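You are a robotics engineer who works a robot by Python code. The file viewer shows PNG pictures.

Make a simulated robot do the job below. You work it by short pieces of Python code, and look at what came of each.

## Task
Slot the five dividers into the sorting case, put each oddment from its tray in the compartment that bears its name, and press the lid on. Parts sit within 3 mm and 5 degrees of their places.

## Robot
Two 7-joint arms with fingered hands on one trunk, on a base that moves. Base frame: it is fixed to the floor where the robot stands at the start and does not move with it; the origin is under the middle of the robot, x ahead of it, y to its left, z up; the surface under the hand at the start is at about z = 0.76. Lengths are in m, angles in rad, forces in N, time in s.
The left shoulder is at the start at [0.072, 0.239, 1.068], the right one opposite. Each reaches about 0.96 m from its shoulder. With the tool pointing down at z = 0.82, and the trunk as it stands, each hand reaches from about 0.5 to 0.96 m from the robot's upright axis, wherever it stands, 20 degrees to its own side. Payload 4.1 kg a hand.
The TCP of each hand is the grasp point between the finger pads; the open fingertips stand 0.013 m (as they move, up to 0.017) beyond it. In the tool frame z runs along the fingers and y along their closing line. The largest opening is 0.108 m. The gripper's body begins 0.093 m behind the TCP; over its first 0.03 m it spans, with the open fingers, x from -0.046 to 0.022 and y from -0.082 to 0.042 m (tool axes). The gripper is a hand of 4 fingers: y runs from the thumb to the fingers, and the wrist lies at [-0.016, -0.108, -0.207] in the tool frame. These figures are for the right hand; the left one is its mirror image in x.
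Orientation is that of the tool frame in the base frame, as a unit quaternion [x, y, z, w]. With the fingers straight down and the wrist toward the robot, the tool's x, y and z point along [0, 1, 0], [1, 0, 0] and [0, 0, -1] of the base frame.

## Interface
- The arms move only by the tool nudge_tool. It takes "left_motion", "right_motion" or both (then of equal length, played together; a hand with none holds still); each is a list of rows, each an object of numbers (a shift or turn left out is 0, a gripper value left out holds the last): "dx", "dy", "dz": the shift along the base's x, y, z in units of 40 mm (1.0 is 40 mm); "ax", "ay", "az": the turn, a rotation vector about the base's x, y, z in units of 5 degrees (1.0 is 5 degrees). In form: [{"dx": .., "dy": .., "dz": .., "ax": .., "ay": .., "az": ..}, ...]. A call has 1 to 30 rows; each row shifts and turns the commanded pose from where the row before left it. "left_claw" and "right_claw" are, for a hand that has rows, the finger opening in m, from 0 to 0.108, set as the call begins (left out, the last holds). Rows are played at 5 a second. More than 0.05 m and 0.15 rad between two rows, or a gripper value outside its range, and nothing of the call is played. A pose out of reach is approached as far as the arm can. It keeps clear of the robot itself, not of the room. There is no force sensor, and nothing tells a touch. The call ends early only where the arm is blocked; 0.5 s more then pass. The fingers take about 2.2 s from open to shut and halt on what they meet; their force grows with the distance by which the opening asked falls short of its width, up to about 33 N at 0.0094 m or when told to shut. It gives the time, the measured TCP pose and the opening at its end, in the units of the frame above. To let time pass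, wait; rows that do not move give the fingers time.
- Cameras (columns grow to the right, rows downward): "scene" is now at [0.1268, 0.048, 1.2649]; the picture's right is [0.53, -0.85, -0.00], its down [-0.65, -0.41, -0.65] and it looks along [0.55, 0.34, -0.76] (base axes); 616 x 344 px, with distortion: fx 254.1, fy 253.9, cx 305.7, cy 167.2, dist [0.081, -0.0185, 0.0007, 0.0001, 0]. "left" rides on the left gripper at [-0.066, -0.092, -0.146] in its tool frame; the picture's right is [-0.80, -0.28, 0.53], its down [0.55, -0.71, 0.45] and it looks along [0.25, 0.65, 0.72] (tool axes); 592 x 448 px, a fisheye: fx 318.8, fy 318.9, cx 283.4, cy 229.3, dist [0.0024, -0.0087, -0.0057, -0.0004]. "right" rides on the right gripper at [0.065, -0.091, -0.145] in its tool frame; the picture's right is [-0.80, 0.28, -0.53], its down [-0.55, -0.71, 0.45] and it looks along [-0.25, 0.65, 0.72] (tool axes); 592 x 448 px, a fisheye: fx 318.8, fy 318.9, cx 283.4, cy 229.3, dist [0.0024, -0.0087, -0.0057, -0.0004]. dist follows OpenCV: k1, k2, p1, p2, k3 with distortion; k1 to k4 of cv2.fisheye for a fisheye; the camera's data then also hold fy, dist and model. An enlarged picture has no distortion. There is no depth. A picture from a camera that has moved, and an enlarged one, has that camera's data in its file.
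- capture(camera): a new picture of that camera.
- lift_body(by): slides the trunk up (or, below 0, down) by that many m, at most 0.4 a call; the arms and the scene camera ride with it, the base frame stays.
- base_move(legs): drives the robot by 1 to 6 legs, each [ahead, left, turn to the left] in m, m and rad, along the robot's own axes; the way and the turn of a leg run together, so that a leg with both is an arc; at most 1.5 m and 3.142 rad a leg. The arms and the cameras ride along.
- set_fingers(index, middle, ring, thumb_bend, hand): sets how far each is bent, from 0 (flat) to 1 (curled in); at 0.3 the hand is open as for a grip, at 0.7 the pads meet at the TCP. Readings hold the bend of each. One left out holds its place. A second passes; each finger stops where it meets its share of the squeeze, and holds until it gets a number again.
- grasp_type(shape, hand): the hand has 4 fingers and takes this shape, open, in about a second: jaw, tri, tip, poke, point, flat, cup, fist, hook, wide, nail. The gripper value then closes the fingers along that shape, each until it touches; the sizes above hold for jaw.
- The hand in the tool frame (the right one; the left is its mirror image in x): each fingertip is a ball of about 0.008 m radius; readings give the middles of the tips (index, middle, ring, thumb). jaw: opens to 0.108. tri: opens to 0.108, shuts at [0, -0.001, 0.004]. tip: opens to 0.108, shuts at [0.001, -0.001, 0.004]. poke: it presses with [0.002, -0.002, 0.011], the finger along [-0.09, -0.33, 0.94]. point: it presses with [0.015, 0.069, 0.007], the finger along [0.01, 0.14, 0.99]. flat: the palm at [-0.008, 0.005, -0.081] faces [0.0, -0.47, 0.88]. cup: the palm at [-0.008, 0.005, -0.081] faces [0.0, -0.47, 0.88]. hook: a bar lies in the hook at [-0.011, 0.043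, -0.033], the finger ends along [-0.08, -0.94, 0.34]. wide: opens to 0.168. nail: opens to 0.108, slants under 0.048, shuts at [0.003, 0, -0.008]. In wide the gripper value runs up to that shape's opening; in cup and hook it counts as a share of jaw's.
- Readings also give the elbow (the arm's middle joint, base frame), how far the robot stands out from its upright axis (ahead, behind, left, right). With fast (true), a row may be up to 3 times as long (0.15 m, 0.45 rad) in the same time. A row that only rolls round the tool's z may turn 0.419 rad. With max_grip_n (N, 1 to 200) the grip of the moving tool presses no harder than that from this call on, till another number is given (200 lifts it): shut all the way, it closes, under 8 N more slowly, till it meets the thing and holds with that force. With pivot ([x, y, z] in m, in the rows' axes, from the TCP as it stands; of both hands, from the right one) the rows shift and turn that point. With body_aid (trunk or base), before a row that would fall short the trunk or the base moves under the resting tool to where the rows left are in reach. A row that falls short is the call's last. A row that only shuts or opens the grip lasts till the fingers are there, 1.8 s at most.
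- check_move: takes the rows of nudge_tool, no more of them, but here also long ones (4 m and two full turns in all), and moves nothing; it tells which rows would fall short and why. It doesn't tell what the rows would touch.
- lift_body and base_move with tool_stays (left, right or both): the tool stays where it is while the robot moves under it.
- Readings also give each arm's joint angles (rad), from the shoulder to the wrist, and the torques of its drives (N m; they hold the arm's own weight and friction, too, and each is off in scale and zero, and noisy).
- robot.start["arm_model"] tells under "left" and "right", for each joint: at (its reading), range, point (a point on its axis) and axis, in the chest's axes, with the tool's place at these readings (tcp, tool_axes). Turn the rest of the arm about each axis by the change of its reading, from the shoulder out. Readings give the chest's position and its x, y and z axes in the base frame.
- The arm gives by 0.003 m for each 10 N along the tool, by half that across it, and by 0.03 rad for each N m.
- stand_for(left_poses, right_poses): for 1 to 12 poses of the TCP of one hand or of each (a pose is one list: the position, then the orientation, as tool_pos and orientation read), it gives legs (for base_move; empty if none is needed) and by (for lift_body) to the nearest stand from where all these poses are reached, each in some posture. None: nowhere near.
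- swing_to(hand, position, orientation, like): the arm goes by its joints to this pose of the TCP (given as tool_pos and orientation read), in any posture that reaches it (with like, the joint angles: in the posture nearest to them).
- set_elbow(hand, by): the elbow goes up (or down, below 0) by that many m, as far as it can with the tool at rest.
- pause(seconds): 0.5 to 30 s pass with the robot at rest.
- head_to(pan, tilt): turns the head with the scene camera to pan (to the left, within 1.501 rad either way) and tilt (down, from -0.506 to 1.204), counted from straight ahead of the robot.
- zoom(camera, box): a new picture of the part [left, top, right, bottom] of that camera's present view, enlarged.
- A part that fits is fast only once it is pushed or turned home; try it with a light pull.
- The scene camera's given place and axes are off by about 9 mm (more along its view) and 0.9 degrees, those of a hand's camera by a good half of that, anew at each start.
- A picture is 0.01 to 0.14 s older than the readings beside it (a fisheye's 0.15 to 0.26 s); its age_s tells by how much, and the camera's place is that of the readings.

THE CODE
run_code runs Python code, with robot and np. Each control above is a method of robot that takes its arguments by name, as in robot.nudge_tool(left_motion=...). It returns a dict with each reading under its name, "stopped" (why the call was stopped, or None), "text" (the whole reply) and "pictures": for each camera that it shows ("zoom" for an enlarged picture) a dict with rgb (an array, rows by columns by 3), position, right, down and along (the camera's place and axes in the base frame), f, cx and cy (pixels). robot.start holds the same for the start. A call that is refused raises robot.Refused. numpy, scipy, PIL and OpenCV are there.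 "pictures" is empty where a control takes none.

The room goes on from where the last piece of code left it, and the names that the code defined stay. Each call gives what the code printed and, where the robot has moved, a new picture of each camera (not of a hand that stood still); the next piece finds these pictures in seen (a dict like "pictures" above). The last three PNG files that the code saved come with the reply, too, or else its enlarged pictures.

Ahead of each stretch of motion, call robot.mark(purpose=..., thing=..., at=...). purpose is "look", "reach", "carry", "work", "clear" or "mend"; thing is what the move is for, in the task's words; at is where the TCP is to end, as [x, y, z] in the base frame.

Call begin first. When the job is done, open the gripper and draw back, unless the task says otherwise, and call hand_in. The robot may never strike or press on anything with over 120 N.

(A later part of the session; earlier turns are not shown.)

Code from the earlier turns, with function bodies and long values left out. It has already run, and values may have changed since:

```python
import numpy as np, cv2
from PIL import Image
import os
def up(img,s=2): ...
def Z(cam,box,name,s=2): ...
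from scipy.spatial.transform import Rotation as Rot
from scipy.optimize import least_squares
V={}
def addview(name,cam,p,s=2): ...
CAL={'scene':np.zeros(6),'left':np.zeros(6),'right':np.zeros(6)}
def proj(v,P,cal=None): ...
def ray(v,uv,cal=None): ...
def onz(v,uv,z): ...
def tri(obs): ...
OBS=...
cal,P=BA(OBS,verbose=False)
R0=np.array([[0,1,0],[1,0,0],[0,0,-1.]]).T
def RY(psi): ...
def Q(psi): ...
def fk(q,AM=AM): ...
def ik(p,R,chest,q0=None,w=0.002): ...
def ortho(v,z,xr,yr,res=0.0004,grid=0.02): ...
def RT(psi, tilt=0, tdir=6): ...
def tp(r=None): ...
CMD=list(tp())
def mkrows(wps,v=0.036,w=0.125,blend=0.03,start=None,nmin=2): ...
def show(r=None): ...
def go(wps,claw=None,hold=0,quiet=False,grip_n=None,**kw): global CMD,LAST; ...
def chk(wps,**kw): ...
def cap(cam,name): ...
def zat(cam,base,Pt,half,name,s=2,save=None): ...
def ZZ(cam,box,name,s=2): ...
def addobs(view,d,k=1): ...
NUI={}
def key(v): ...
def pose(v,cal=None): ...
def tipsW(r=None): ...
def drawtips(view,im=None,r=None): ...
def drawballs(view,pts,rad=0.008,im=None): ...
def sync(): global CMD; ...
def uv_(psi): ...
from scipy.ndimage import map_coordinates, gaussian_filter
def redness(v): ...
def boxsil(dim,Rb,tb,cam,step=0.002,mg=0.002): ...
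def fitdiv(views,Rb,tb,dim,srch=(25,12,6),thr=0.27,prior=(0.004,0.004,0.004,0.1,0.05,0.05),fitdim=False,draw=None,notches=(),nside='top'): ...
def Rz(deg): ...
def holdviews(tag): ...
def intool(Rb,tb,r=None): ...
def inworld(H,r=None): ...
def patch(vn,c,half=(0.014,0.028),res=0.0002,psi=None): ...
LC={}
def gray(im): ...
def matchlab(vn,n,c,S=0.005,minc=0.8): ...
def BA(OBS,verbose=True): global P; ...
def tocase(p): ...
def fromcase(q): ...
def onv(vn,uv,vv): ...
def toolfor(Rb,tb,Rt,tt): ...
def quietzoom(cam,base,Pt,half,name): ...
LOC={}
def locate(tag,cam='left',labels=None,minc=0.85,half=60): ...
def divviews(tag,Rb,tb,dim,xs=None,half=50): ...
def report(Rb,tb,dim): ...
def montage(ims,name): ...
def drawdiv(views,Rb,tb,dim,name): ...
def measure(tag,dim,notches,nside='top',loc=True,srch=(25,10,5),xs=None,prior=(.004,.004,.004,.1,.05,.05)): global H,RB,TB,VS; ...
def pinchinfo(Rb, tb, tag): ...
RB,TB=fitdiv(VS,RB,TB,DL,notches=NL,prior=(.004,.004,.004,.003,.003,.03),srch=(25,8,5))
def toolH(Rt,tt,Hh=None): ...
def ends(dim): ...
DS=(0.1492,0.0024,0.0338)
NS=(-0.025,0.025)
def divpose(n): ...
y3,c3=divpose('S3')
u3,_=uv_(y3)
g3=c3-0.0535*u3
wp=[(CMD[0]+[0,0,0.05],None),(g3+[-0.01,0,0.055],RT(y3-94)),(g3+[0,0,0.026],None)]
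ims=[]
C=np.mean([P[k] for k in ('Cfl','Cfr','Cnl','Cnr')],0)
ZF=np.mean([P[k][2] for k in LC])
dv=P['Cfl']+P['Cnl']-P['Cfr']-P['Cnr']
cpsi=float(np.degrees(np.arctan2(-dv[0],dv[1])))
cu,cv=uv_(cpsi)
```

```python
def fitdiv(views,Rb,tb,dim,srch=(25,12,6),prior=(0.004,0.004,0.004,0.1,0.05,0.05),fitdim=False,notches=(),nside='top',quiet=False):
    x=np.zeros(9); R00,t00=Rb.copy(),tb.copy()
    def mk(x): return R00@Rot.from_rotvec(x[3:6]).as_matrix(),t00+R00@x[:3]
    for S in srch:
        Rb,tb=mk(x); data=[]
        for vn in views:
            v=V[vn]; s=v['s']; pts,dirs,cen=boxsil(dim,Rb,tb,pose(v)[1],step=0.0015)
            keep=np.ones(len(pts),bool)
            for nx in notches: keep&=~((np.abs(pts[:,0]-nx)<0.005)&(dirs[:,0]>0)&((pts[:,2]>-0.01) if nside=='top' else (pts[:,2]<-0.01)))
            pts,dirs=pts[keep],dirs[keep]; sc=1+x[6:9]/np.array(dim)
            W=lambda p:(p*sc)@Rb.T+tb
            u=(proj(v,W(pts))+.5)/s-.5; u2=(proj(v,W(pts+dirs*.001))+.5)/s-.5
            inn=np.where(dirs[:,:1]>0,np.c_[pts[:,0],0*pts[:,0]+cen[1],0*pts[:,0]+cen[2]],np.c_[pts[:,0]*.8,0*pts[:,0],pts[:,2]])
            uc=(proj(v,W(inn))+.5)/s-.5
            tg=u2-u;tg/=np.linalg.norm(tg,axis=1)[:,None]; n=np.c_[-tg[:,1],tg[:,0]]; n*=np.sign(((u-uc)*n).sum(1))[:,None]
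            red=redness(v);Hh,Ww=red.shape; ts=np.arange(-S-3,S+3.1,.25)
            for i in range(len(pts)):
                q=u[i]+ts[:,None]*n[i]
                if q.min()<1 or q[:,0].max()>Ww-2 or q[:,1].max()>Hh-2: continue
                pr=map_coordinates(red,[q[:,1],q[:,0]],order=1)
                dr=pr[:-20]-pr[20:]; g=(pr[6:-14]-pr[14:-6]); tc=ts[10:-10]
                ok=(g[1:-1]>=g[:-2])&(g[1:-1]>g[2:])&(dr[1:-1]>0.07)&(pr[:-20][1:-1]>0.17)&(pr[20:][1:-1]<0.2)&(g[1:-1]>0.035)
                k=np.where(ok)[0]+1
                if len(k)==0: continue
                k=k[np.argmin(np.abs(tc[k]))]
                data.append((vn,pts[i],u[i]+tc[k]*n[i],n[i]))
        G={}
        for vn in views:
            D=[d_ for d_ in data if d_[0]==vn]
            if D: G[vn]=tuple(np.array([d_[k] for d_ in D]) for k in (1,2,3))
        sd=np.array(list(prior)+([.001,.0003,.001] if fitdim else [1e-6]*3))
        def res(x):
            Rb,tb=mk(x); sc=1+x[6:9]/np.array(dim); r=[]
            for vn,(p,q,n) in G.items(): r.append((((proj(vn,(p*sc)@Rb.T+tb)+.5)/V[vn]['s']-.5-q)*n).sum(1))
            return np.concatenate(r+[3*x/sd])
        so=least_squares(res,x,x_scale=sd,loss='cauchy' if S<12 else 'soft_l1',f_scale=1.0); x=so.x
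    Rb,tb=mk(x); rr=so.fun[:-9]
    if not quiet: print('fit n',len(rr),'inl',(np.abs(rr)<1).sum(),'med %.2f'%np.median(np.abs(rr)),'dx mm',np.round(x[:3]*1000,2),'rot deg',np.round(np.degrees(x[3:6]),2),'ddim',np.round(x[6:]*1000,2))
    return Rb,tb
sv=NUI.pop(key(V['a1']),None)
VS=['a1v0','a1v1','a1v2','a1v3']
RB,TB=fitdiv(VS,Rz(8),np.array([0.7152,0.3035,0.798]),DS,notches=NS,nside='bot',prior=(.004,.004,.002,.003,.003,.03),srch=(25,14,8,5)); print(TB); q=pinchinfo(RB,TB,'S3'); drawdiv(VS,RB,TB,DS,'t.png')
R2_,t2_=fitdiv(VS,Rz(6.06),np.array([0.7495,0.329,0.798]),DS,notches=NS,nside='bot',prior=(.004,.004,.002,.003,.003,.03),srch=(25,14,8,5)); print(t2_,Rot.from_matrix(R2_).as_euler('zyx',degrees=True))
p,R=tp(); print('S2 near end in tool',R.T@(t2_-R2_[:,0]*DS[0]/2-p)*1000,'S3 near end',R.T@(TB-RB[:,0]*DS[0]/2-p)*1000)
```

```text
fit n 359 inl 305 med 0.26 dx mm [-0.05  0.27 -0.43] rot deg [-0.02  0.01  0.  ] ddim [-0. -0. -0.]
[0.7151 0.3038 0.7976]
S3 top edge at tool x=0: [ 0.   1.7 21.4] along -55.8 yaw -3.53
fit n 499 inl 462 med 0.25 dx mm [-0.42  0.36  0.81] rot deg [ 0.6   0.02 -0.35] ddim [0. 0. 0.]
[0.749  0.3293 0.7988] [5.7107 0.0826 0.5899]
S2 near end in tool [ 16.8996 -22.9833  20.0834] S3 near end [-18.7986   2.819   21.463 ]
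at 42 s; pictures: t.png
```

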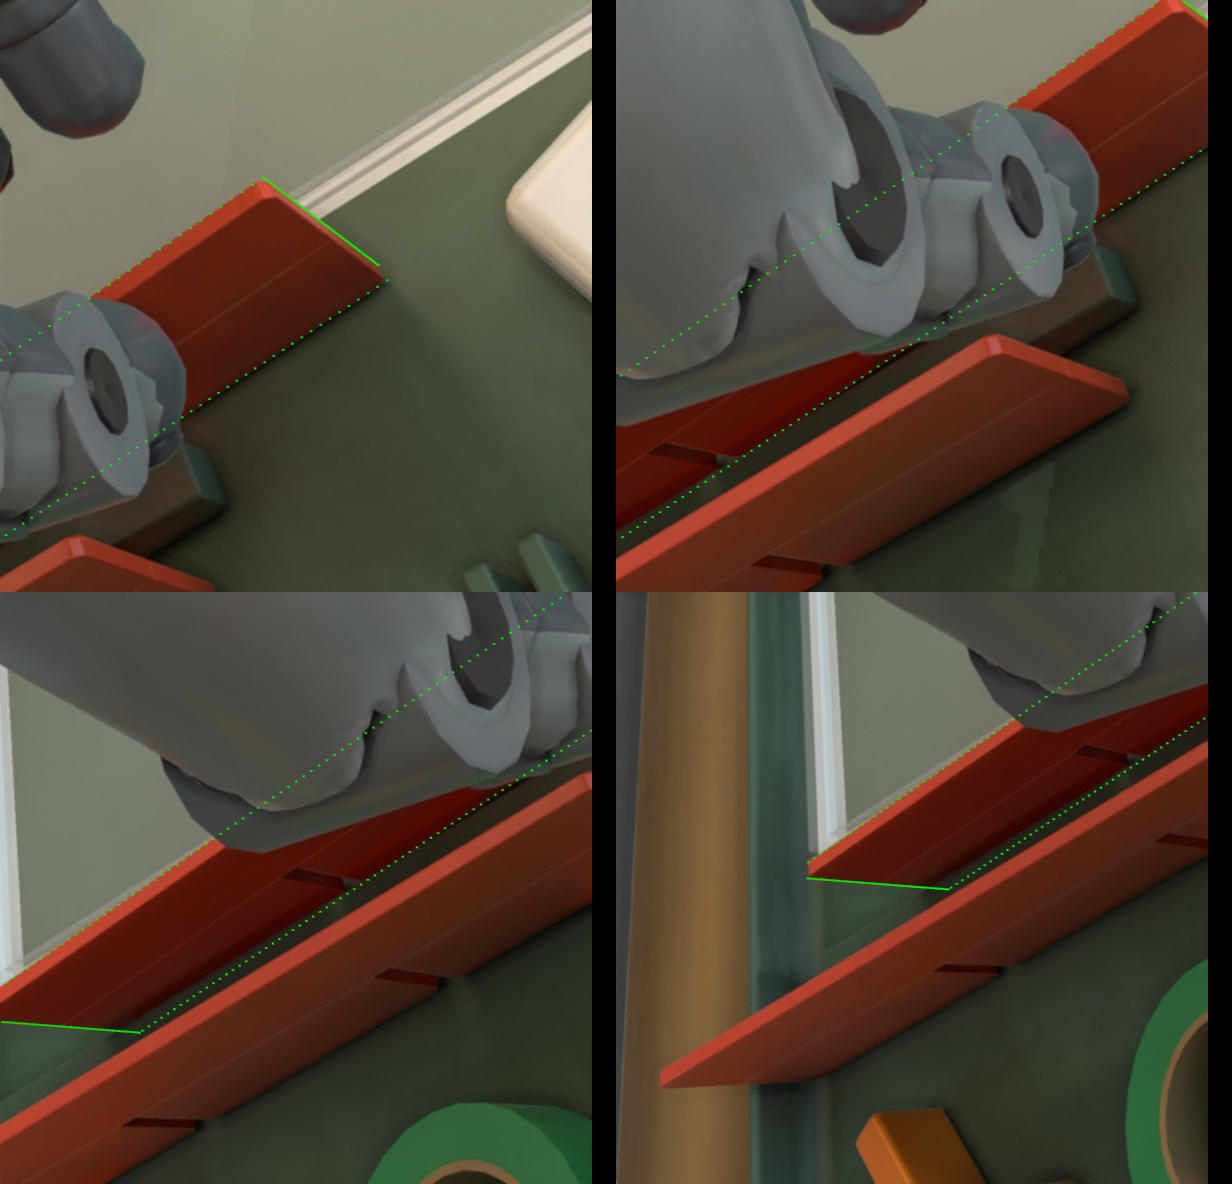

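```python
tx,ty=CMD[1][:,0],CMD[1][:,1]
g=CMD[0]+0.003*tx+0.0012*ty+[0,0,-0.0258]
r=go([(g+[0,0,.018],None),(g,None)],v=0.01,blend=0.003,quiet=True)
r=go([],claw=0.0,hold=3,grip_n=20)
H=intool(RB,TB)
XS=[-0.065,-0.02,0.02,0.06]
measure('a2',DS,NS,nside='bot',loc=False,xs=XS,srch=(25,14,8,5)); q=pinchinfo(RB,TB,'S3')
```

```text
t 44.5 stopped None pos [0.6633 0.2964 0.793 ] err mm [-0.5  0.1 -0.4] rot err deg [-0.23  0.11 -0.19] grip 0.0002 chest z 1.3067
 tips [[-0.0099, 0.0045, 0.0044], [0.0088, 0.0045, 0.0028], [0.027, -0.0076, -0.0648], [-0.0014, -0.0081, 0.0034]] q [0.806, 0.766, -0.937, 1.089, 1.815, -1.089, -1.353] tau [30.43, 11.94, 9.69, 2.94, -0.11, 0.2, 0.09]
fit n 393 inl 366 med 0.25 dx mm [-1.73 -4.68  3.89] rot deg [ 4.94 -2.03 -6.  ] ddim [ 0. -0. -0.]
fit n 393 inl 365 med 0.25 dx mm [-0.    0.    0.01] rot deg [-0.01 -0.   -0.  ] ddim [ 0. -0. -0.]
top centre [334.73  -2.11   0.53] euler [-3.67 -2.09  4.88] bottom ends [array([261.6,   5.8, -35.4]), array([410.4,  -4.2, -30.8])]
S3 top edge at tool x=0: [ 0.  -0.8 -6.9] along -50.8 yaw 1.99
at 45 s; pictures: scene, left, a2.png
```

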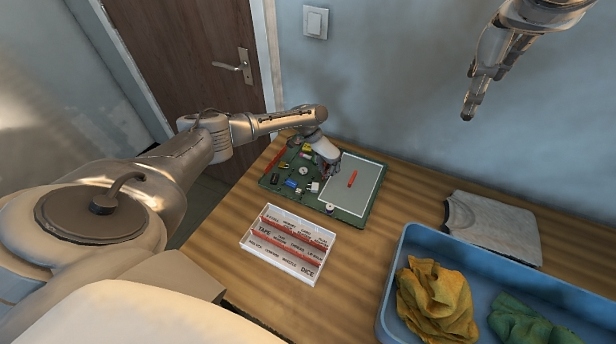

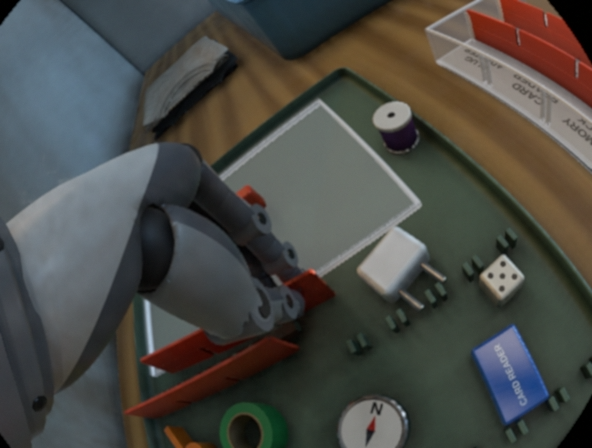

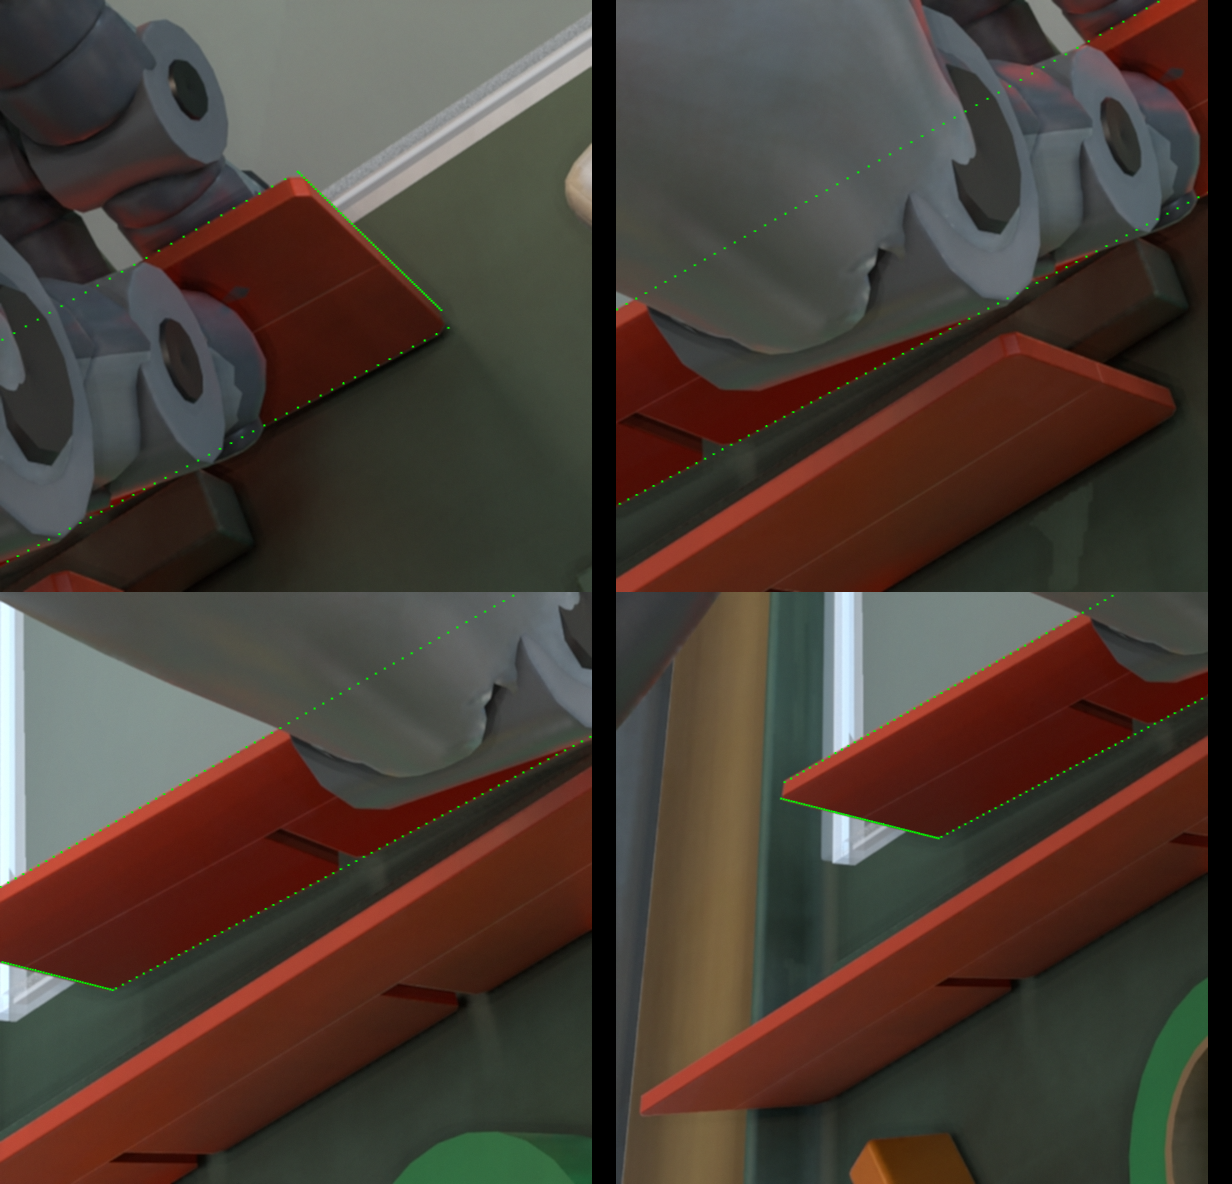

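```python
Hn=(H[0]@Rot.from_euler('xyz',[-2.5,1.0,2.0],degrees=True).as_matrix(),H[1]+[0,-0.001,0.002])
pT,RTt=toolH(Rz(cpsi-0.3),fromcase([-0.001,-0.0595,0.046]),Hn); print(pT,Rot.from_matrix(RTt@R0.T).as_euler('zyx',degrees=True))
wp=[(CMD[0]+[0,-0.001,0.062],None),(pT+[0.02,0,0.015],RTt),(pT,None)]
chk(wp); chk(wp+[(pT-[0,0,.052],None)])
```

```text
[0.3351 0.2032 0.8413] [-84.6496   0.8041  -2.7537]
14 every row is in reach
left fingertips at the last pose, as now bent (base frame): [[0.324, 0.198, 0.837], [0.343, 0.198, 0.838], [0.36, 0.216, 0.905], [0.331, 0.21, 0.838]]
15 every row is in reach
left fingertips at the last pose, as now bent (base frame): [[0.324, 0.198, 0.786], [0.343, 0.198, 0.786], [0.36, 0.216, 0.853], [0.332, 0.21, 0.786]]
at 45 s; pictures: scene
```

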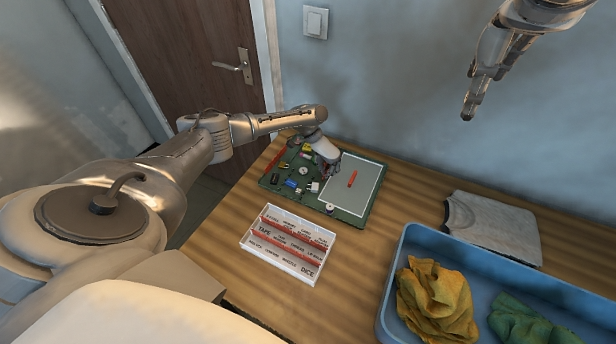

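```python
robot.mark(purpose='carry',thing='first short divider',at=[float(pT[0]),float(pT[1]),0.793])
r=go(wp,v=0.03,blend=0.018)
measure('a3',DS,NS,nside='bot',xs=XS,srch=(30,14,8,5)); q=pinchinfo(RB,TB,'S3')
Rq,tq=fitdiv(VS,RB,TB,DS,notches=NS,nside='bot',fitdim=True,srch=(6,5,4)); report(Rq,tq,DS)
```

```text
t 48.4 stopped None pos [0.3338 0.2019 0.8407] err mm [-1.3 -1.3 -0.6] rot err deg [ 0.2  -0.12  0.17] grip 0.0002 chest z 1.3099
 tips [[-0.0099, 0.0045, 0.0044], [0.0104, 0.0044, 0.0039], [0.0272, -0.0044, -0.071], [-0.001, -0.0078, 0.0021]] q [0.239, 1.208, -1.049, 2.382, 1.007, -0.695, -0.408] tau [11.48, 12.64, 8.13, 6.38, -0.84, 1.22, 0.08]
labels [('Tthread', 0.92), ('Twhi', 0.93)] nui [ 0.16 -1.05 -1.85 -0.    0.51 -4.65] maxres 0.2
fit n 360 inl 288 med 0.28 dx mm [ 1.46 -1.13 -1.04] rot deg [ 1.14  0.81 -1.39] ddim [-0. -0. -0.]
fit n 360 inl 283 med 0.26 dx mm [ 0.   -0.01 -0.01] rot deg [ 0.01 -0.    0.  ] ddim [ 0. -0. -0.]
top centre [ -0.97 -62.54  46.48] euler [-3.5  -0.39  3.87] bottom ends [array([-75.2, -55.7,  12.6]), array([ 73.7, -64.8,  13. ])]
S3 top edge at tool x=0: [ 0.  -0.9 -6.6] along -52.3 yaw 3.29
fit n 360 inl 288 med 0.26 dx mm [-0.01  0.01  0.01] rot deg [ 0.06  0.02 -0.02] ddim [ 0.02 -0.01 -0.06]
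top centre [ -0.97 -62.53  46.49] euler [-3.51 -0.37  3.93] bottom ends [array([-75.2, -55.6,  12.6]), array([ 73.7, -64.8,  12.9])]
at 48 s; pictures: scene, left, a3.png
```

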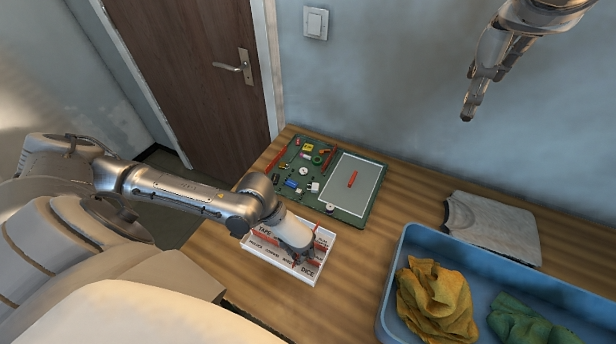

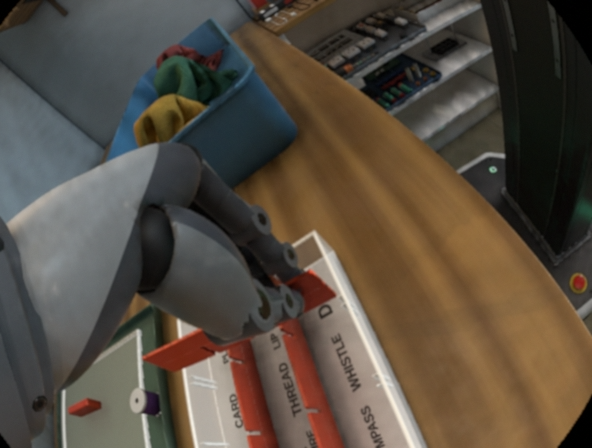

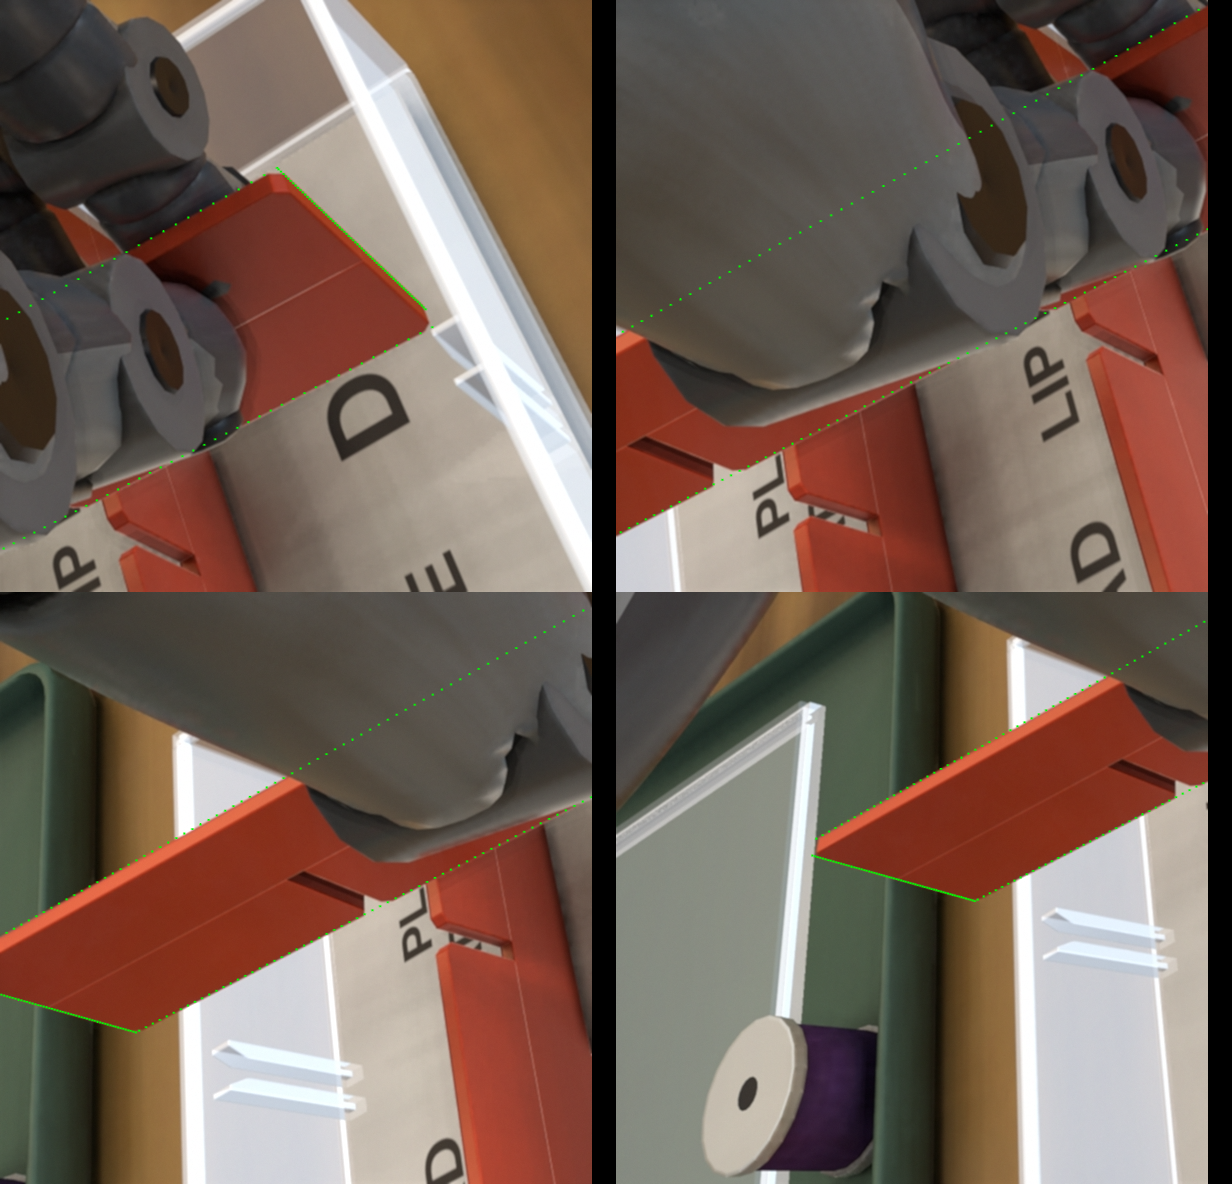

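```python
def profile_pts(vn,Rb,tb,dim,S=8):
    v=V[vn]; s=v['s']; pts,dirs,cen=boxsil(dim,Rb,tb,pose(v)[1],step=0.003); W=lambda p:p@Rb.T+tb
    u=(proj(v,W(pts))+.5)/s-.5; u2=(proj(v,W(pts+dirs*.001))+.5)/s-.5
    inn=np.where(dirs[:,:1]>0,np.c_[pts[:,0],0*pts[:,0],0*pts[:,0]+cen[2]],np.c_[pts[:,0]*.8,0*pts[:,0],pts[:,2]]); uc=(proj(v,W(inn))+.5)/s-.5
    tg=u2-u;tg/=np.linalg.norm(tg,axis=1)[:,None]; n=np.c_[-tg[:,1],tg[:,0]]; n*=np.sign(((u-uc)*n).sum(1))[:,None]
    for i in range(0,len(pts),4):
        if (u[i]>10).all() and (u[i]<580).all():
            q=u[i]+np.arange(-8,9,2)[:,None]*n[i]; print(np.round(pts[i]*1000,1),np.round(map_coordinates(redness(v),[q[:,1],q[:,0]],order=1),2))
profile_pts('a3v0',RB,TB,DS); print(); profile_pts('a3v3',RB,TB,DS)
vn=quietzoom('left','a3',TB+RB@np.array([-0.072,0,-0.017]),25,'a3z'); drawdiv([vn],RB,TB,DS,'t.png')
Image.fromarray(up(np.array(Image.open('t.png'))[:592,:592])).save('t.png')
```

```text
[-72.6  -1.2   0. ] [0.4  0.4  0.39 0.26 0.07 0.02 0.02 0.02 0.02]
[-60.6  -1.2   0. ] [0.4  0.41 0.4  0.37 0.29 0.14 0.08 0.06 0.05]
[-48.6  -1.2   0. ] [-0.01 -0.01 -0.01 -0.02 -0.01 -0.01 -0.01 -0.01 -0.  ]
[-63.6   1.2 -33.8] [0.3  0.3  0.3  0.27 0.16 0.06 0.03 0.02 0.02]
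[-51.6   1.2 -33.8] [0.28 0.28 0.27 0.26 0.17 0.08 0.04 0.04 0.04]
[-39.6   1.2 -33.8] [0.02 0.02 0.02 0.02 0.05 0.14 0.22 0.24 0.24]
[-27.6   1.2 -33.8] [0.06 0.18 0.27 0.19 0.08 0.03 0.02 0.02 0.02]
[-74.6  -1.2 -29.8] [0.37 0.35 0.34 0.33 0.2  0.06 0.02 0.02 0.02]
[-74.6  -1.2 -25.8] [0.38 0.36 0.34 0.33 0.21 0.07 0.02 0.02 0.02]
[-74.6  -1.2 -21.8] [0.37 0.35 0.35 0.33 0.2  0.07 0.03 0.02 0.02]
[-74.6  -1.2 -17.8] [0.37 0.35 0.34 0.32 0.2  0.07 0.03 0.02 0.02]
[-74.6  -1.2 -13.8] [0.38 0.35 0.35 0.33 0.2  0.06 0.02 0.02 0.02]
[-74.6  -1.2  -9.8] [0.38 0.35 0.35 0.33 0.2  0.06 0.02 0.02 0.02]
[-74.6  -1.2  -5.8] [0.38 0.35 0.35 0.33 0.2  0.06 0.03 0.02 0.02]

[-0.6 -1.2  0. ] [0.02 0.03 0.03 0.02 0.03 0.02 0.02 0.02 0.02]
[11.4 -1.2  0. ] [0.26 0.26 0.26 0.21 0.07 0.01 0.01 0.03 0.05]
[23.4 -1.2  0. ] [ 0.27  0.28  0.27  0.22  0.06  0.01 -0.    0.    0.  ]
[35.4 -1.2  0. ] [0.28 0.28 0.29 0.27 0.2  0.13 0.11 0.11 0.11]
[47.4 -1.2  0. ] [0.28 0.28 0.29 0.28 0.26 0.12 0.01 0.   0.  ]
[59.4 -1.2  0. ] [ 0.29  0.29  0.29  0.26  0.13 -0.01 -0.05 -0.05 -0.05]
[71.4 -1.2  0. ] [ 0.3   0.3   0.29  0.26  0.13 -0.01 -0.05 -0.05 -0.05]
[ 32.4   1.2 -33.8] [0.33 0.33 0.32 0.3  0.16 0.04 0.02 0.02 0.02]
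[ 44.4   1.2 -33.8] [ 0.36  0.36  0.36  0.32  0.15  0.02 -0.   -0.   -0.  ]
[ 56.4   1.2 -33.8] [ 0.37  0.37  0.37  0.34  0.15  0.02  0.   -0.   -0.  ]
[ 68.4   1.2 -33.8] [0.36 0.36 0.36 0.35 0.26 0.14 0.11 0.11 0.11]
[ 74.6   1.2 -31.8] [0.36 0.37 0.36 0.33 0.22 0.14 0.12 0.12 0.12]
[ 74.6   1.2 -27.8] [0.37 0.37 0.36 0.33 0.24 0.16 0.11 0.1  0.1 ]
[ 74.6   1.2 -23.8] [ 0.37  0.37  0.36  0.34  0.23  0.11  0.   -0.01 -0.01]
[ 74.6   1.2 -19.8] [ 0.37  0.37  0.37  0.34  0.22  0.06 -0.03 -0.04 -0.05]
[ 74.6   1.2 -15.8] [ 0.36  0.36  0.36  0.32  0.16 -0.   -0.06 -0.06 -0.06]
[ 74.6   1.2 -11.8] [ 0.37  0.37  0.36  0.31  0.15  0.01 -0.05 -0.05 -0.05]
[74.6  1.2 -7.8] [ 0.35  0.35  0.35  0.31  0.15  0.   -0.05 -0.05 -0.05]
[74.6  1.2 -3.8] [ 0.34  0.34  0.34  0.31  0.15  0.   -0.05 -0.05 -0.05]
at 48 s; pictures: t.png
```

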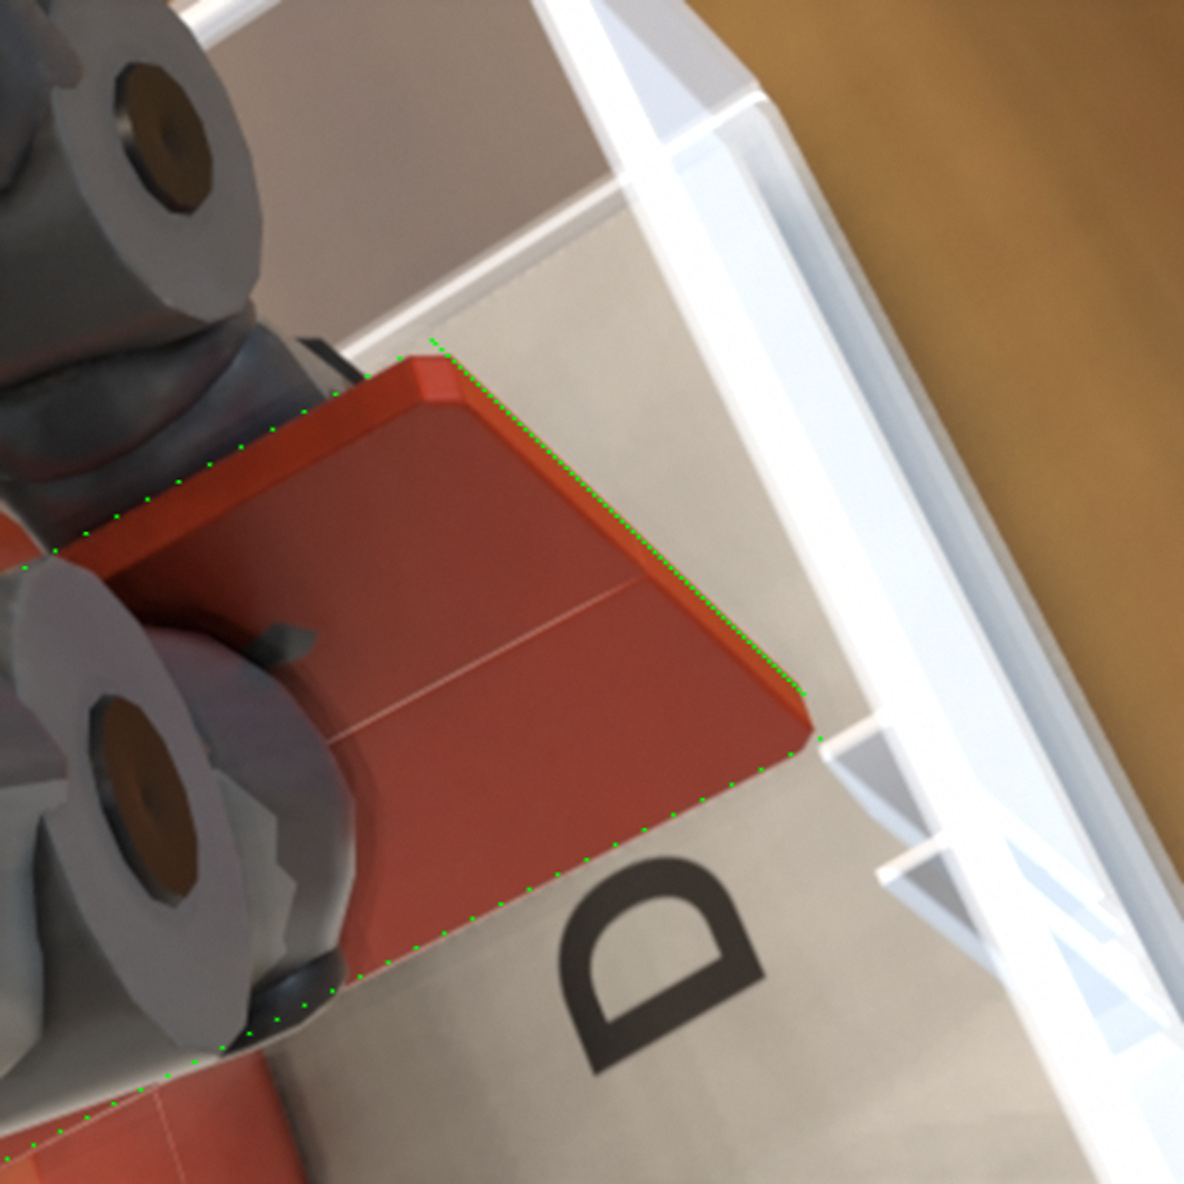

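```python
SUB={}
for n in LC:
    for dv_ in (-0.018,-0.006,0.006,0.018):
        for du in ((-0.0048,0.0048) if n in ('Tmem','Tcard','Tplug','Ttm') else (0,)):
            c=P[n]+dv_*cv+du*cu; c[2]=ZF; hh=(0.0052 if du else 0.008,0.0075)
            im,ok=patch('h',c,hh); g_=gray(im)
            if ok.all() and g_.std()>18 and not (n in('Tplug','Tlip') and dv_<-0.01): SUB[(n,dv_,du)]=(c,hh,g_)
print(len(SUB))
def matchsub(vn,sk,S=0.005,minc=0.85):
    c,hh,tpl=SUB[sk]; im,ok=patch(vn,c,(hh[0]+S,hh[1]+S)); k=int(round(S/0.0002))
    if not ok[k:-k,k:-k].all(): return None
    cc=cv2.matchTemplate(gray(im),tpl,cv2.TM_CCOEFF_NORMED); iy,ix=np.unravel_index(cc.argmax(),cc.shape)
    if cc.max()<minc or min(iy,ix)==0 or iy==cc.shape[0]-1 or ix==cc.shape[1]-1: return None
    sub=lambda a,b,c_:0.5*(a-c_)/(a-2*b+c_)
    fy=iy+sub(*cc[iy-1:iy+2,ix]);fx=ix+sub(*cc[iy,ix-1:ix+2])
    return c+cu*(k-fy)*0.0002+cv*(k-fx)*0.0002,cc.max()
EXTRA={}
def locate(tag,cam='left',minc=0.88,half=55,new=True,S=0.005):
    if new: cap(cam,tag)
    k=key(V[tag]); NUI.pop(k,None); ob=[]
    for n in LC:
        vn=quietzoom(cam,tag,P[n],half if cam=='left' else 50,tag+n) if new else (tag+n if tag+n in V else None)
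        if vn is None: continue
        for sk in SUB:
            if sk[0]!=n: continue
            m=matchsub(vn,sk,S=S,minc=minc)
            if m: ob.append((vn,SUB[sk][0],proj(vn,m[0])[0],0.7,n))
    ob+=EXTRA.get(tag,[])
    sn=np.array([.002,.002,.0008,.0015,.0015,.008])
    def res(x):
        cal=dict(CAL); cal[k]=x
        return np.concatenate([(proj(vn,c,cal)[0]-uv)/sg for vn,c,uv,sg,_ in ob]+[x/sn])
    s=least_squares(res,np.zeros(6),x_scale=.001,loss='soft_l1'); NUI[k]=s.x; LOC[tag]=ob
    from collections import Counter
    print('patches',dict(Counter(o[4] for o in ob)),'nui',np.round(s.x*1000,2),'medres %.1f'%(np.median(np.abs(s.fun[:-6]))*.7 if ob else -1))
def casemarks():
    L=[]
    for vv in (-0.06,0,0.06):
        for su in (-1,1):
            for sv in (-1,1): L.append([[su*0.0712,vv+sv*0.0036,-0.0042],[su*0.075,vv+sv*0.0036,-0.0042]])
        for uu in (-0.025,0.025):
            for sv in (-1,1): L.append([[uu-0.0012,vv+sv*0.0016,-0.0035],[uu+0.0012,vv+sv*0.0016,-0.0035]]); L.append([[uu-0.0012,vv+sv*0.0016,-0.0035],[uu-0.0012,vv+sv*0.0016,-0.019]])
    cs=[[.078,.123,0],[.078,-.123,0],[-.078,-.123,0],[-.078,.123,0]]
    L+=[[cs[i],cs[(i+1)%4]] for i in range(4)]
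    return L
def drawcase(views,name):
    ims=[]
    for vn in views:
        im=V[vn]['rgb'].copy()
        for a_,b_ in casemarks():
            pts=np.array([fromcase(q) for q in np.linspace(a_,b_,30)]); R,t=pose(V[vn]); ok=((pts-t)@R)[:,2]>0.03
            u=(proj(vn,pts[ok])+.5)/V[vn]['s']-.5
            if ok.sum()>1 and np.abs(u).max()<20000: cv2.polylines(im,[np.round(u*16).astype(np.int32)],False,(0,200,0),1,cv2.LINE_AA,4)
        ims.append(im)
    montage(ims,name)
locate('a3',new=False)
RB,TB=fitdiv(VS,RB,TB,DS,notches=NS,nside='bot',srch=(25,12,6,4)); RB,TB=fitdiv(VS,RB,TB,DS,notches=NS,nside='bot',srch=(5,4)); report(RB,TB,DS); H=intool(RB,TB)
drawcase(VS,'t.png')
```

```text
60
patches {'Tthread': 4, 'Tlip': 1, 'Tcomp': 3, 'Twhi': 4, 'Tdice': 1} nui [ 0.42 -1.1  -1.46  0.53  2.22 -4.73] medres 0.1
fit n 360 inl 286 med 0.28 dx mm [0.01 0.02 0.14] rot deg [ 0.04  0.1  -0.01] ddim [ 0. -0. -0.]
fit n 360 inl 279 med 0.25 dx mm [-0.  0.  0.] rot deg [-0.01  0.   -0.  ] ddim [ 0. -0. -0.]
top centre [ -0.95 -62.52  46.62] euler [-3.51 -0.29  3.9 ] bottom ends [array([-75.2, -55.6,  12.8]), array([ 73.7, -64.8,  13. ])]
at 48 s; pictures: t.png
```

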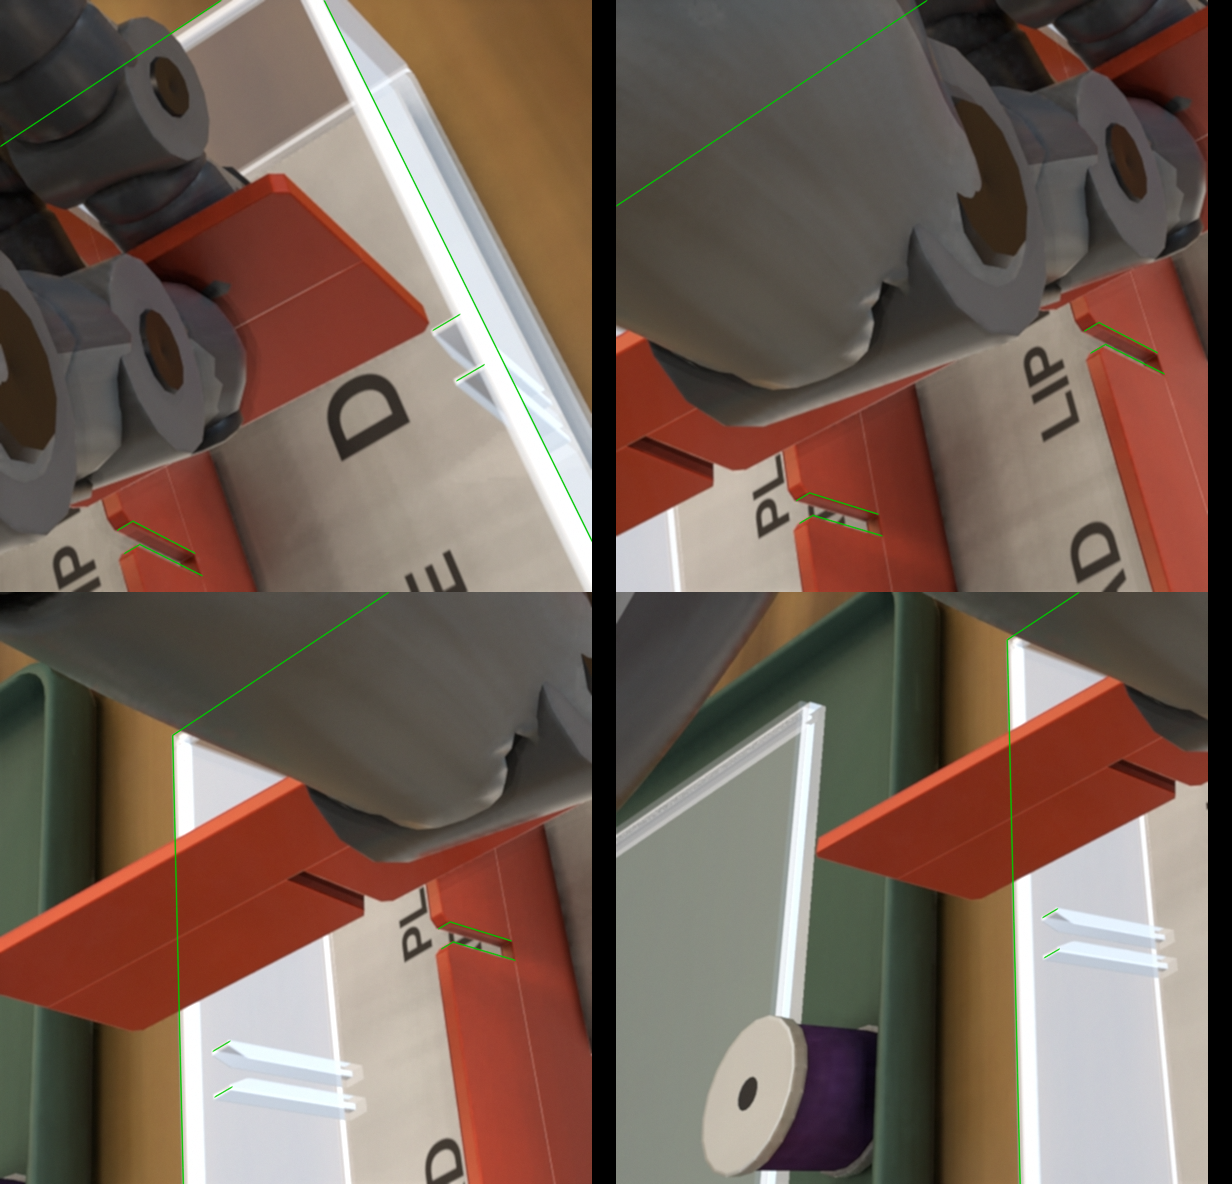

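```python
def measure(tag,dim,notches,nside='top',loc=True,srch=(25,12,6),xs=None,prior=(.004,.004,.004,.1,.05,.05),pic=True):
    global H,RB,TB,VS
    if loc: locate(tag)
    else: cap('left',tag)
    Rb,tb=inworld(H); VS=divviews(tag,Rb,tb,dim,xs)
    RB,TB=fitdiv(VS,Rb,tb,dim,notches=notches,nside=nside,prior=prior,srch=srch,quiet=True)
    RB,TB=fitdiv(VS,RB,TB,dim,notches=notches,nside=nside,prior=prior,srch=(5,4))
    if pic: drawdiv(VS,RB,TB,dim,tag+'.png')
    H=intool(RB,TB); report(RB,TB,dim)
def mS(tag,**k): measure(tag,DS,NS,nside='bot',xs=XS,**k)
p1,R1=toolfor(RB,TB,Rz(cpsi),fromcase([0,-0.060,0.0365]))
r=go([(p1,R1)],v=0.006,w=0.035)
mS('a4'); pinchinfo(RB,TB,'S3')
```

```text
t 49.9 stopped None pos [0.3342 0.202  0.8312] err mm [-1.9 -0.2 -0.1] rot err deg [ 0.   -0.01 -0.08] grip 0.0002 chest z 1.3099
 tips [[-0.0099, 0.0045, 0.0044], [0.0104, 0.0044, 0.0039], [0.0272, -0.0044, -0.071], [-0.001, -0.0078, 0.0021]] q [0.19, 1.211, -1.037, 2.344, 1.031, -0.586, -0.44] tau [11.55, 13.67, 7.0, 5.97, -0.8, 1.07, 0.11]
patches {'Tthread': 3, 'Twhi': 4, 'Tdice': 1} nui [-0.33 -1.31  0.05 -0.17  0.92  5.53] medres 0.2
fit n 363 inl 300 med 0.26 dx mm [ 0.   -0.   -0.01] rot deg [-0. -0.  0.] ddim [-0.  0.  0.]
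top centre [ -0.73 -59.31  36.24] euler [ 0.29  0.06 -0.09] bottom ends [array([-75.4, -59.7,   2.5]), array([ 73.8, -59. ,   2.4])]
S3 top edge at tool x=0: [ 0.  -0.2 -6.1] along -52.1 yaw 2.75
at 50 s; pictures: scene, left, a4.png
```

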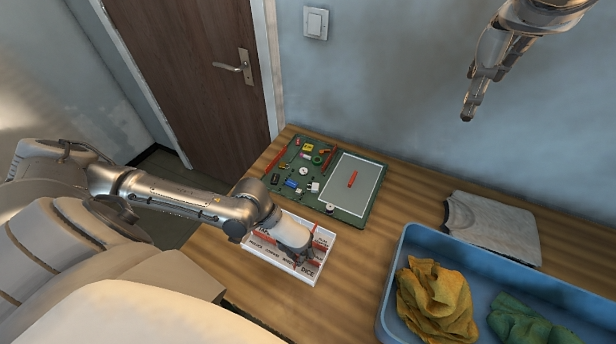

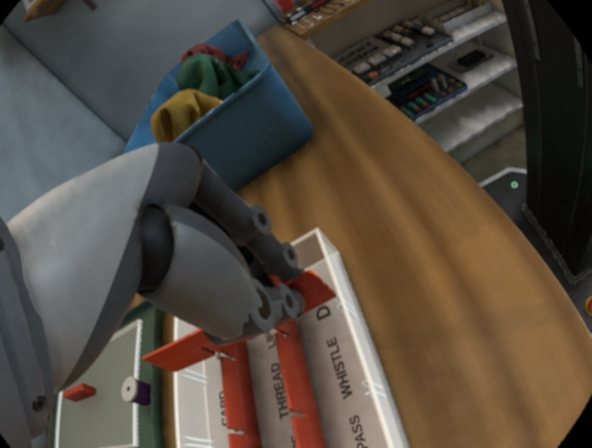

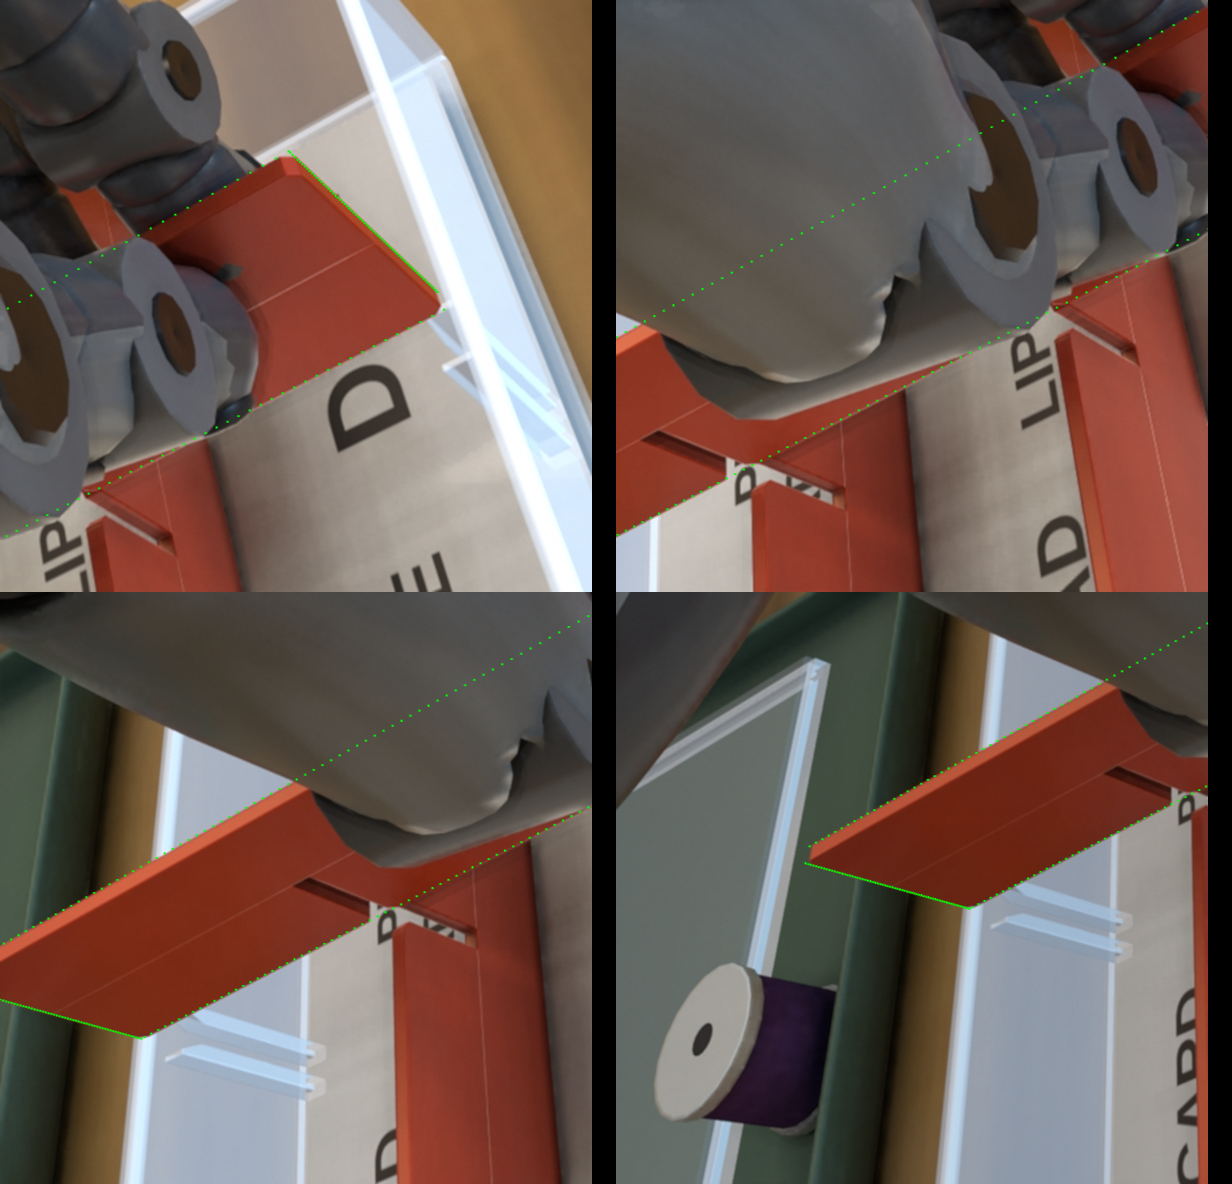

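```python
def insertS(vv,tag,thing):
    global r
    p1,R1=toolfor(RB,TB,Rz(cpsi),fromcase([0,vv,0.035]))
    r=go([(p1,R1),(p1-[0,0,0.014],None)],v=0.004,w=0.01,blend=0.001)
    mS(tag+'i'); e=ends(DS)
    if all(x[2]<-9 and abs(x[1]-vv*1000)<1.5 for x in e):
        os.remove(tag+'i.png')
        dz=-(36.0+np.mean([x[2] for x in e]))/1000-0.002
        robot.mark(purpose='work',thing=thing,at=[float(x) for x in CMD[0]+[0,0,dz]])
        r=go([(CMD[0]+[0,0,dz],None)],v=0.006)
        mS(tag+'h')
insertS(-0.060,'a5','first short divider')
```

```text
t 51.8 stopped None pos [0.3362 0.2008 0.823 ] err mm [-0.6 -1.1  7. ] rot err deg [-0.19 -0.21  0.1 ] grip 0.0002 chest z 1.3094
 tips [[-0.0035, 0.0064, 0.0051], [0.009, 0.0049, 0.0041], [0.0272, -0.0044, -0.071], [-0.0019, -0.0064, 0.0009]] q [0.195, 1.192, -1.047, 2.316, 1.035, -0.578, -0.457] tau [6.99, 13.28, 2.81, 0.69, -0.57, -1.43, -0.07]
patches {'Tthread': 2, 'Twhi': 4, 'Tdice': 1} nui [-0.18 -1.28  1.06 -0.13  1.29  4.31] medres 0.3
fit n 280 inl 247 med 0.24 dx mm [-0.04  0.31  0.25] rot deg [-0.12 -0.04  0.04] ddim [0. 0. 0.]
top centre [  2.09 -59.69  30.84] euler [ 9.3  -2.53 10.37] bottom ends [array([-70. , -64.9,  -7.7]), array([ 77.1, -42.3,   3. ])]
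at 52 s; pictures: scene, left, a5i.png
```

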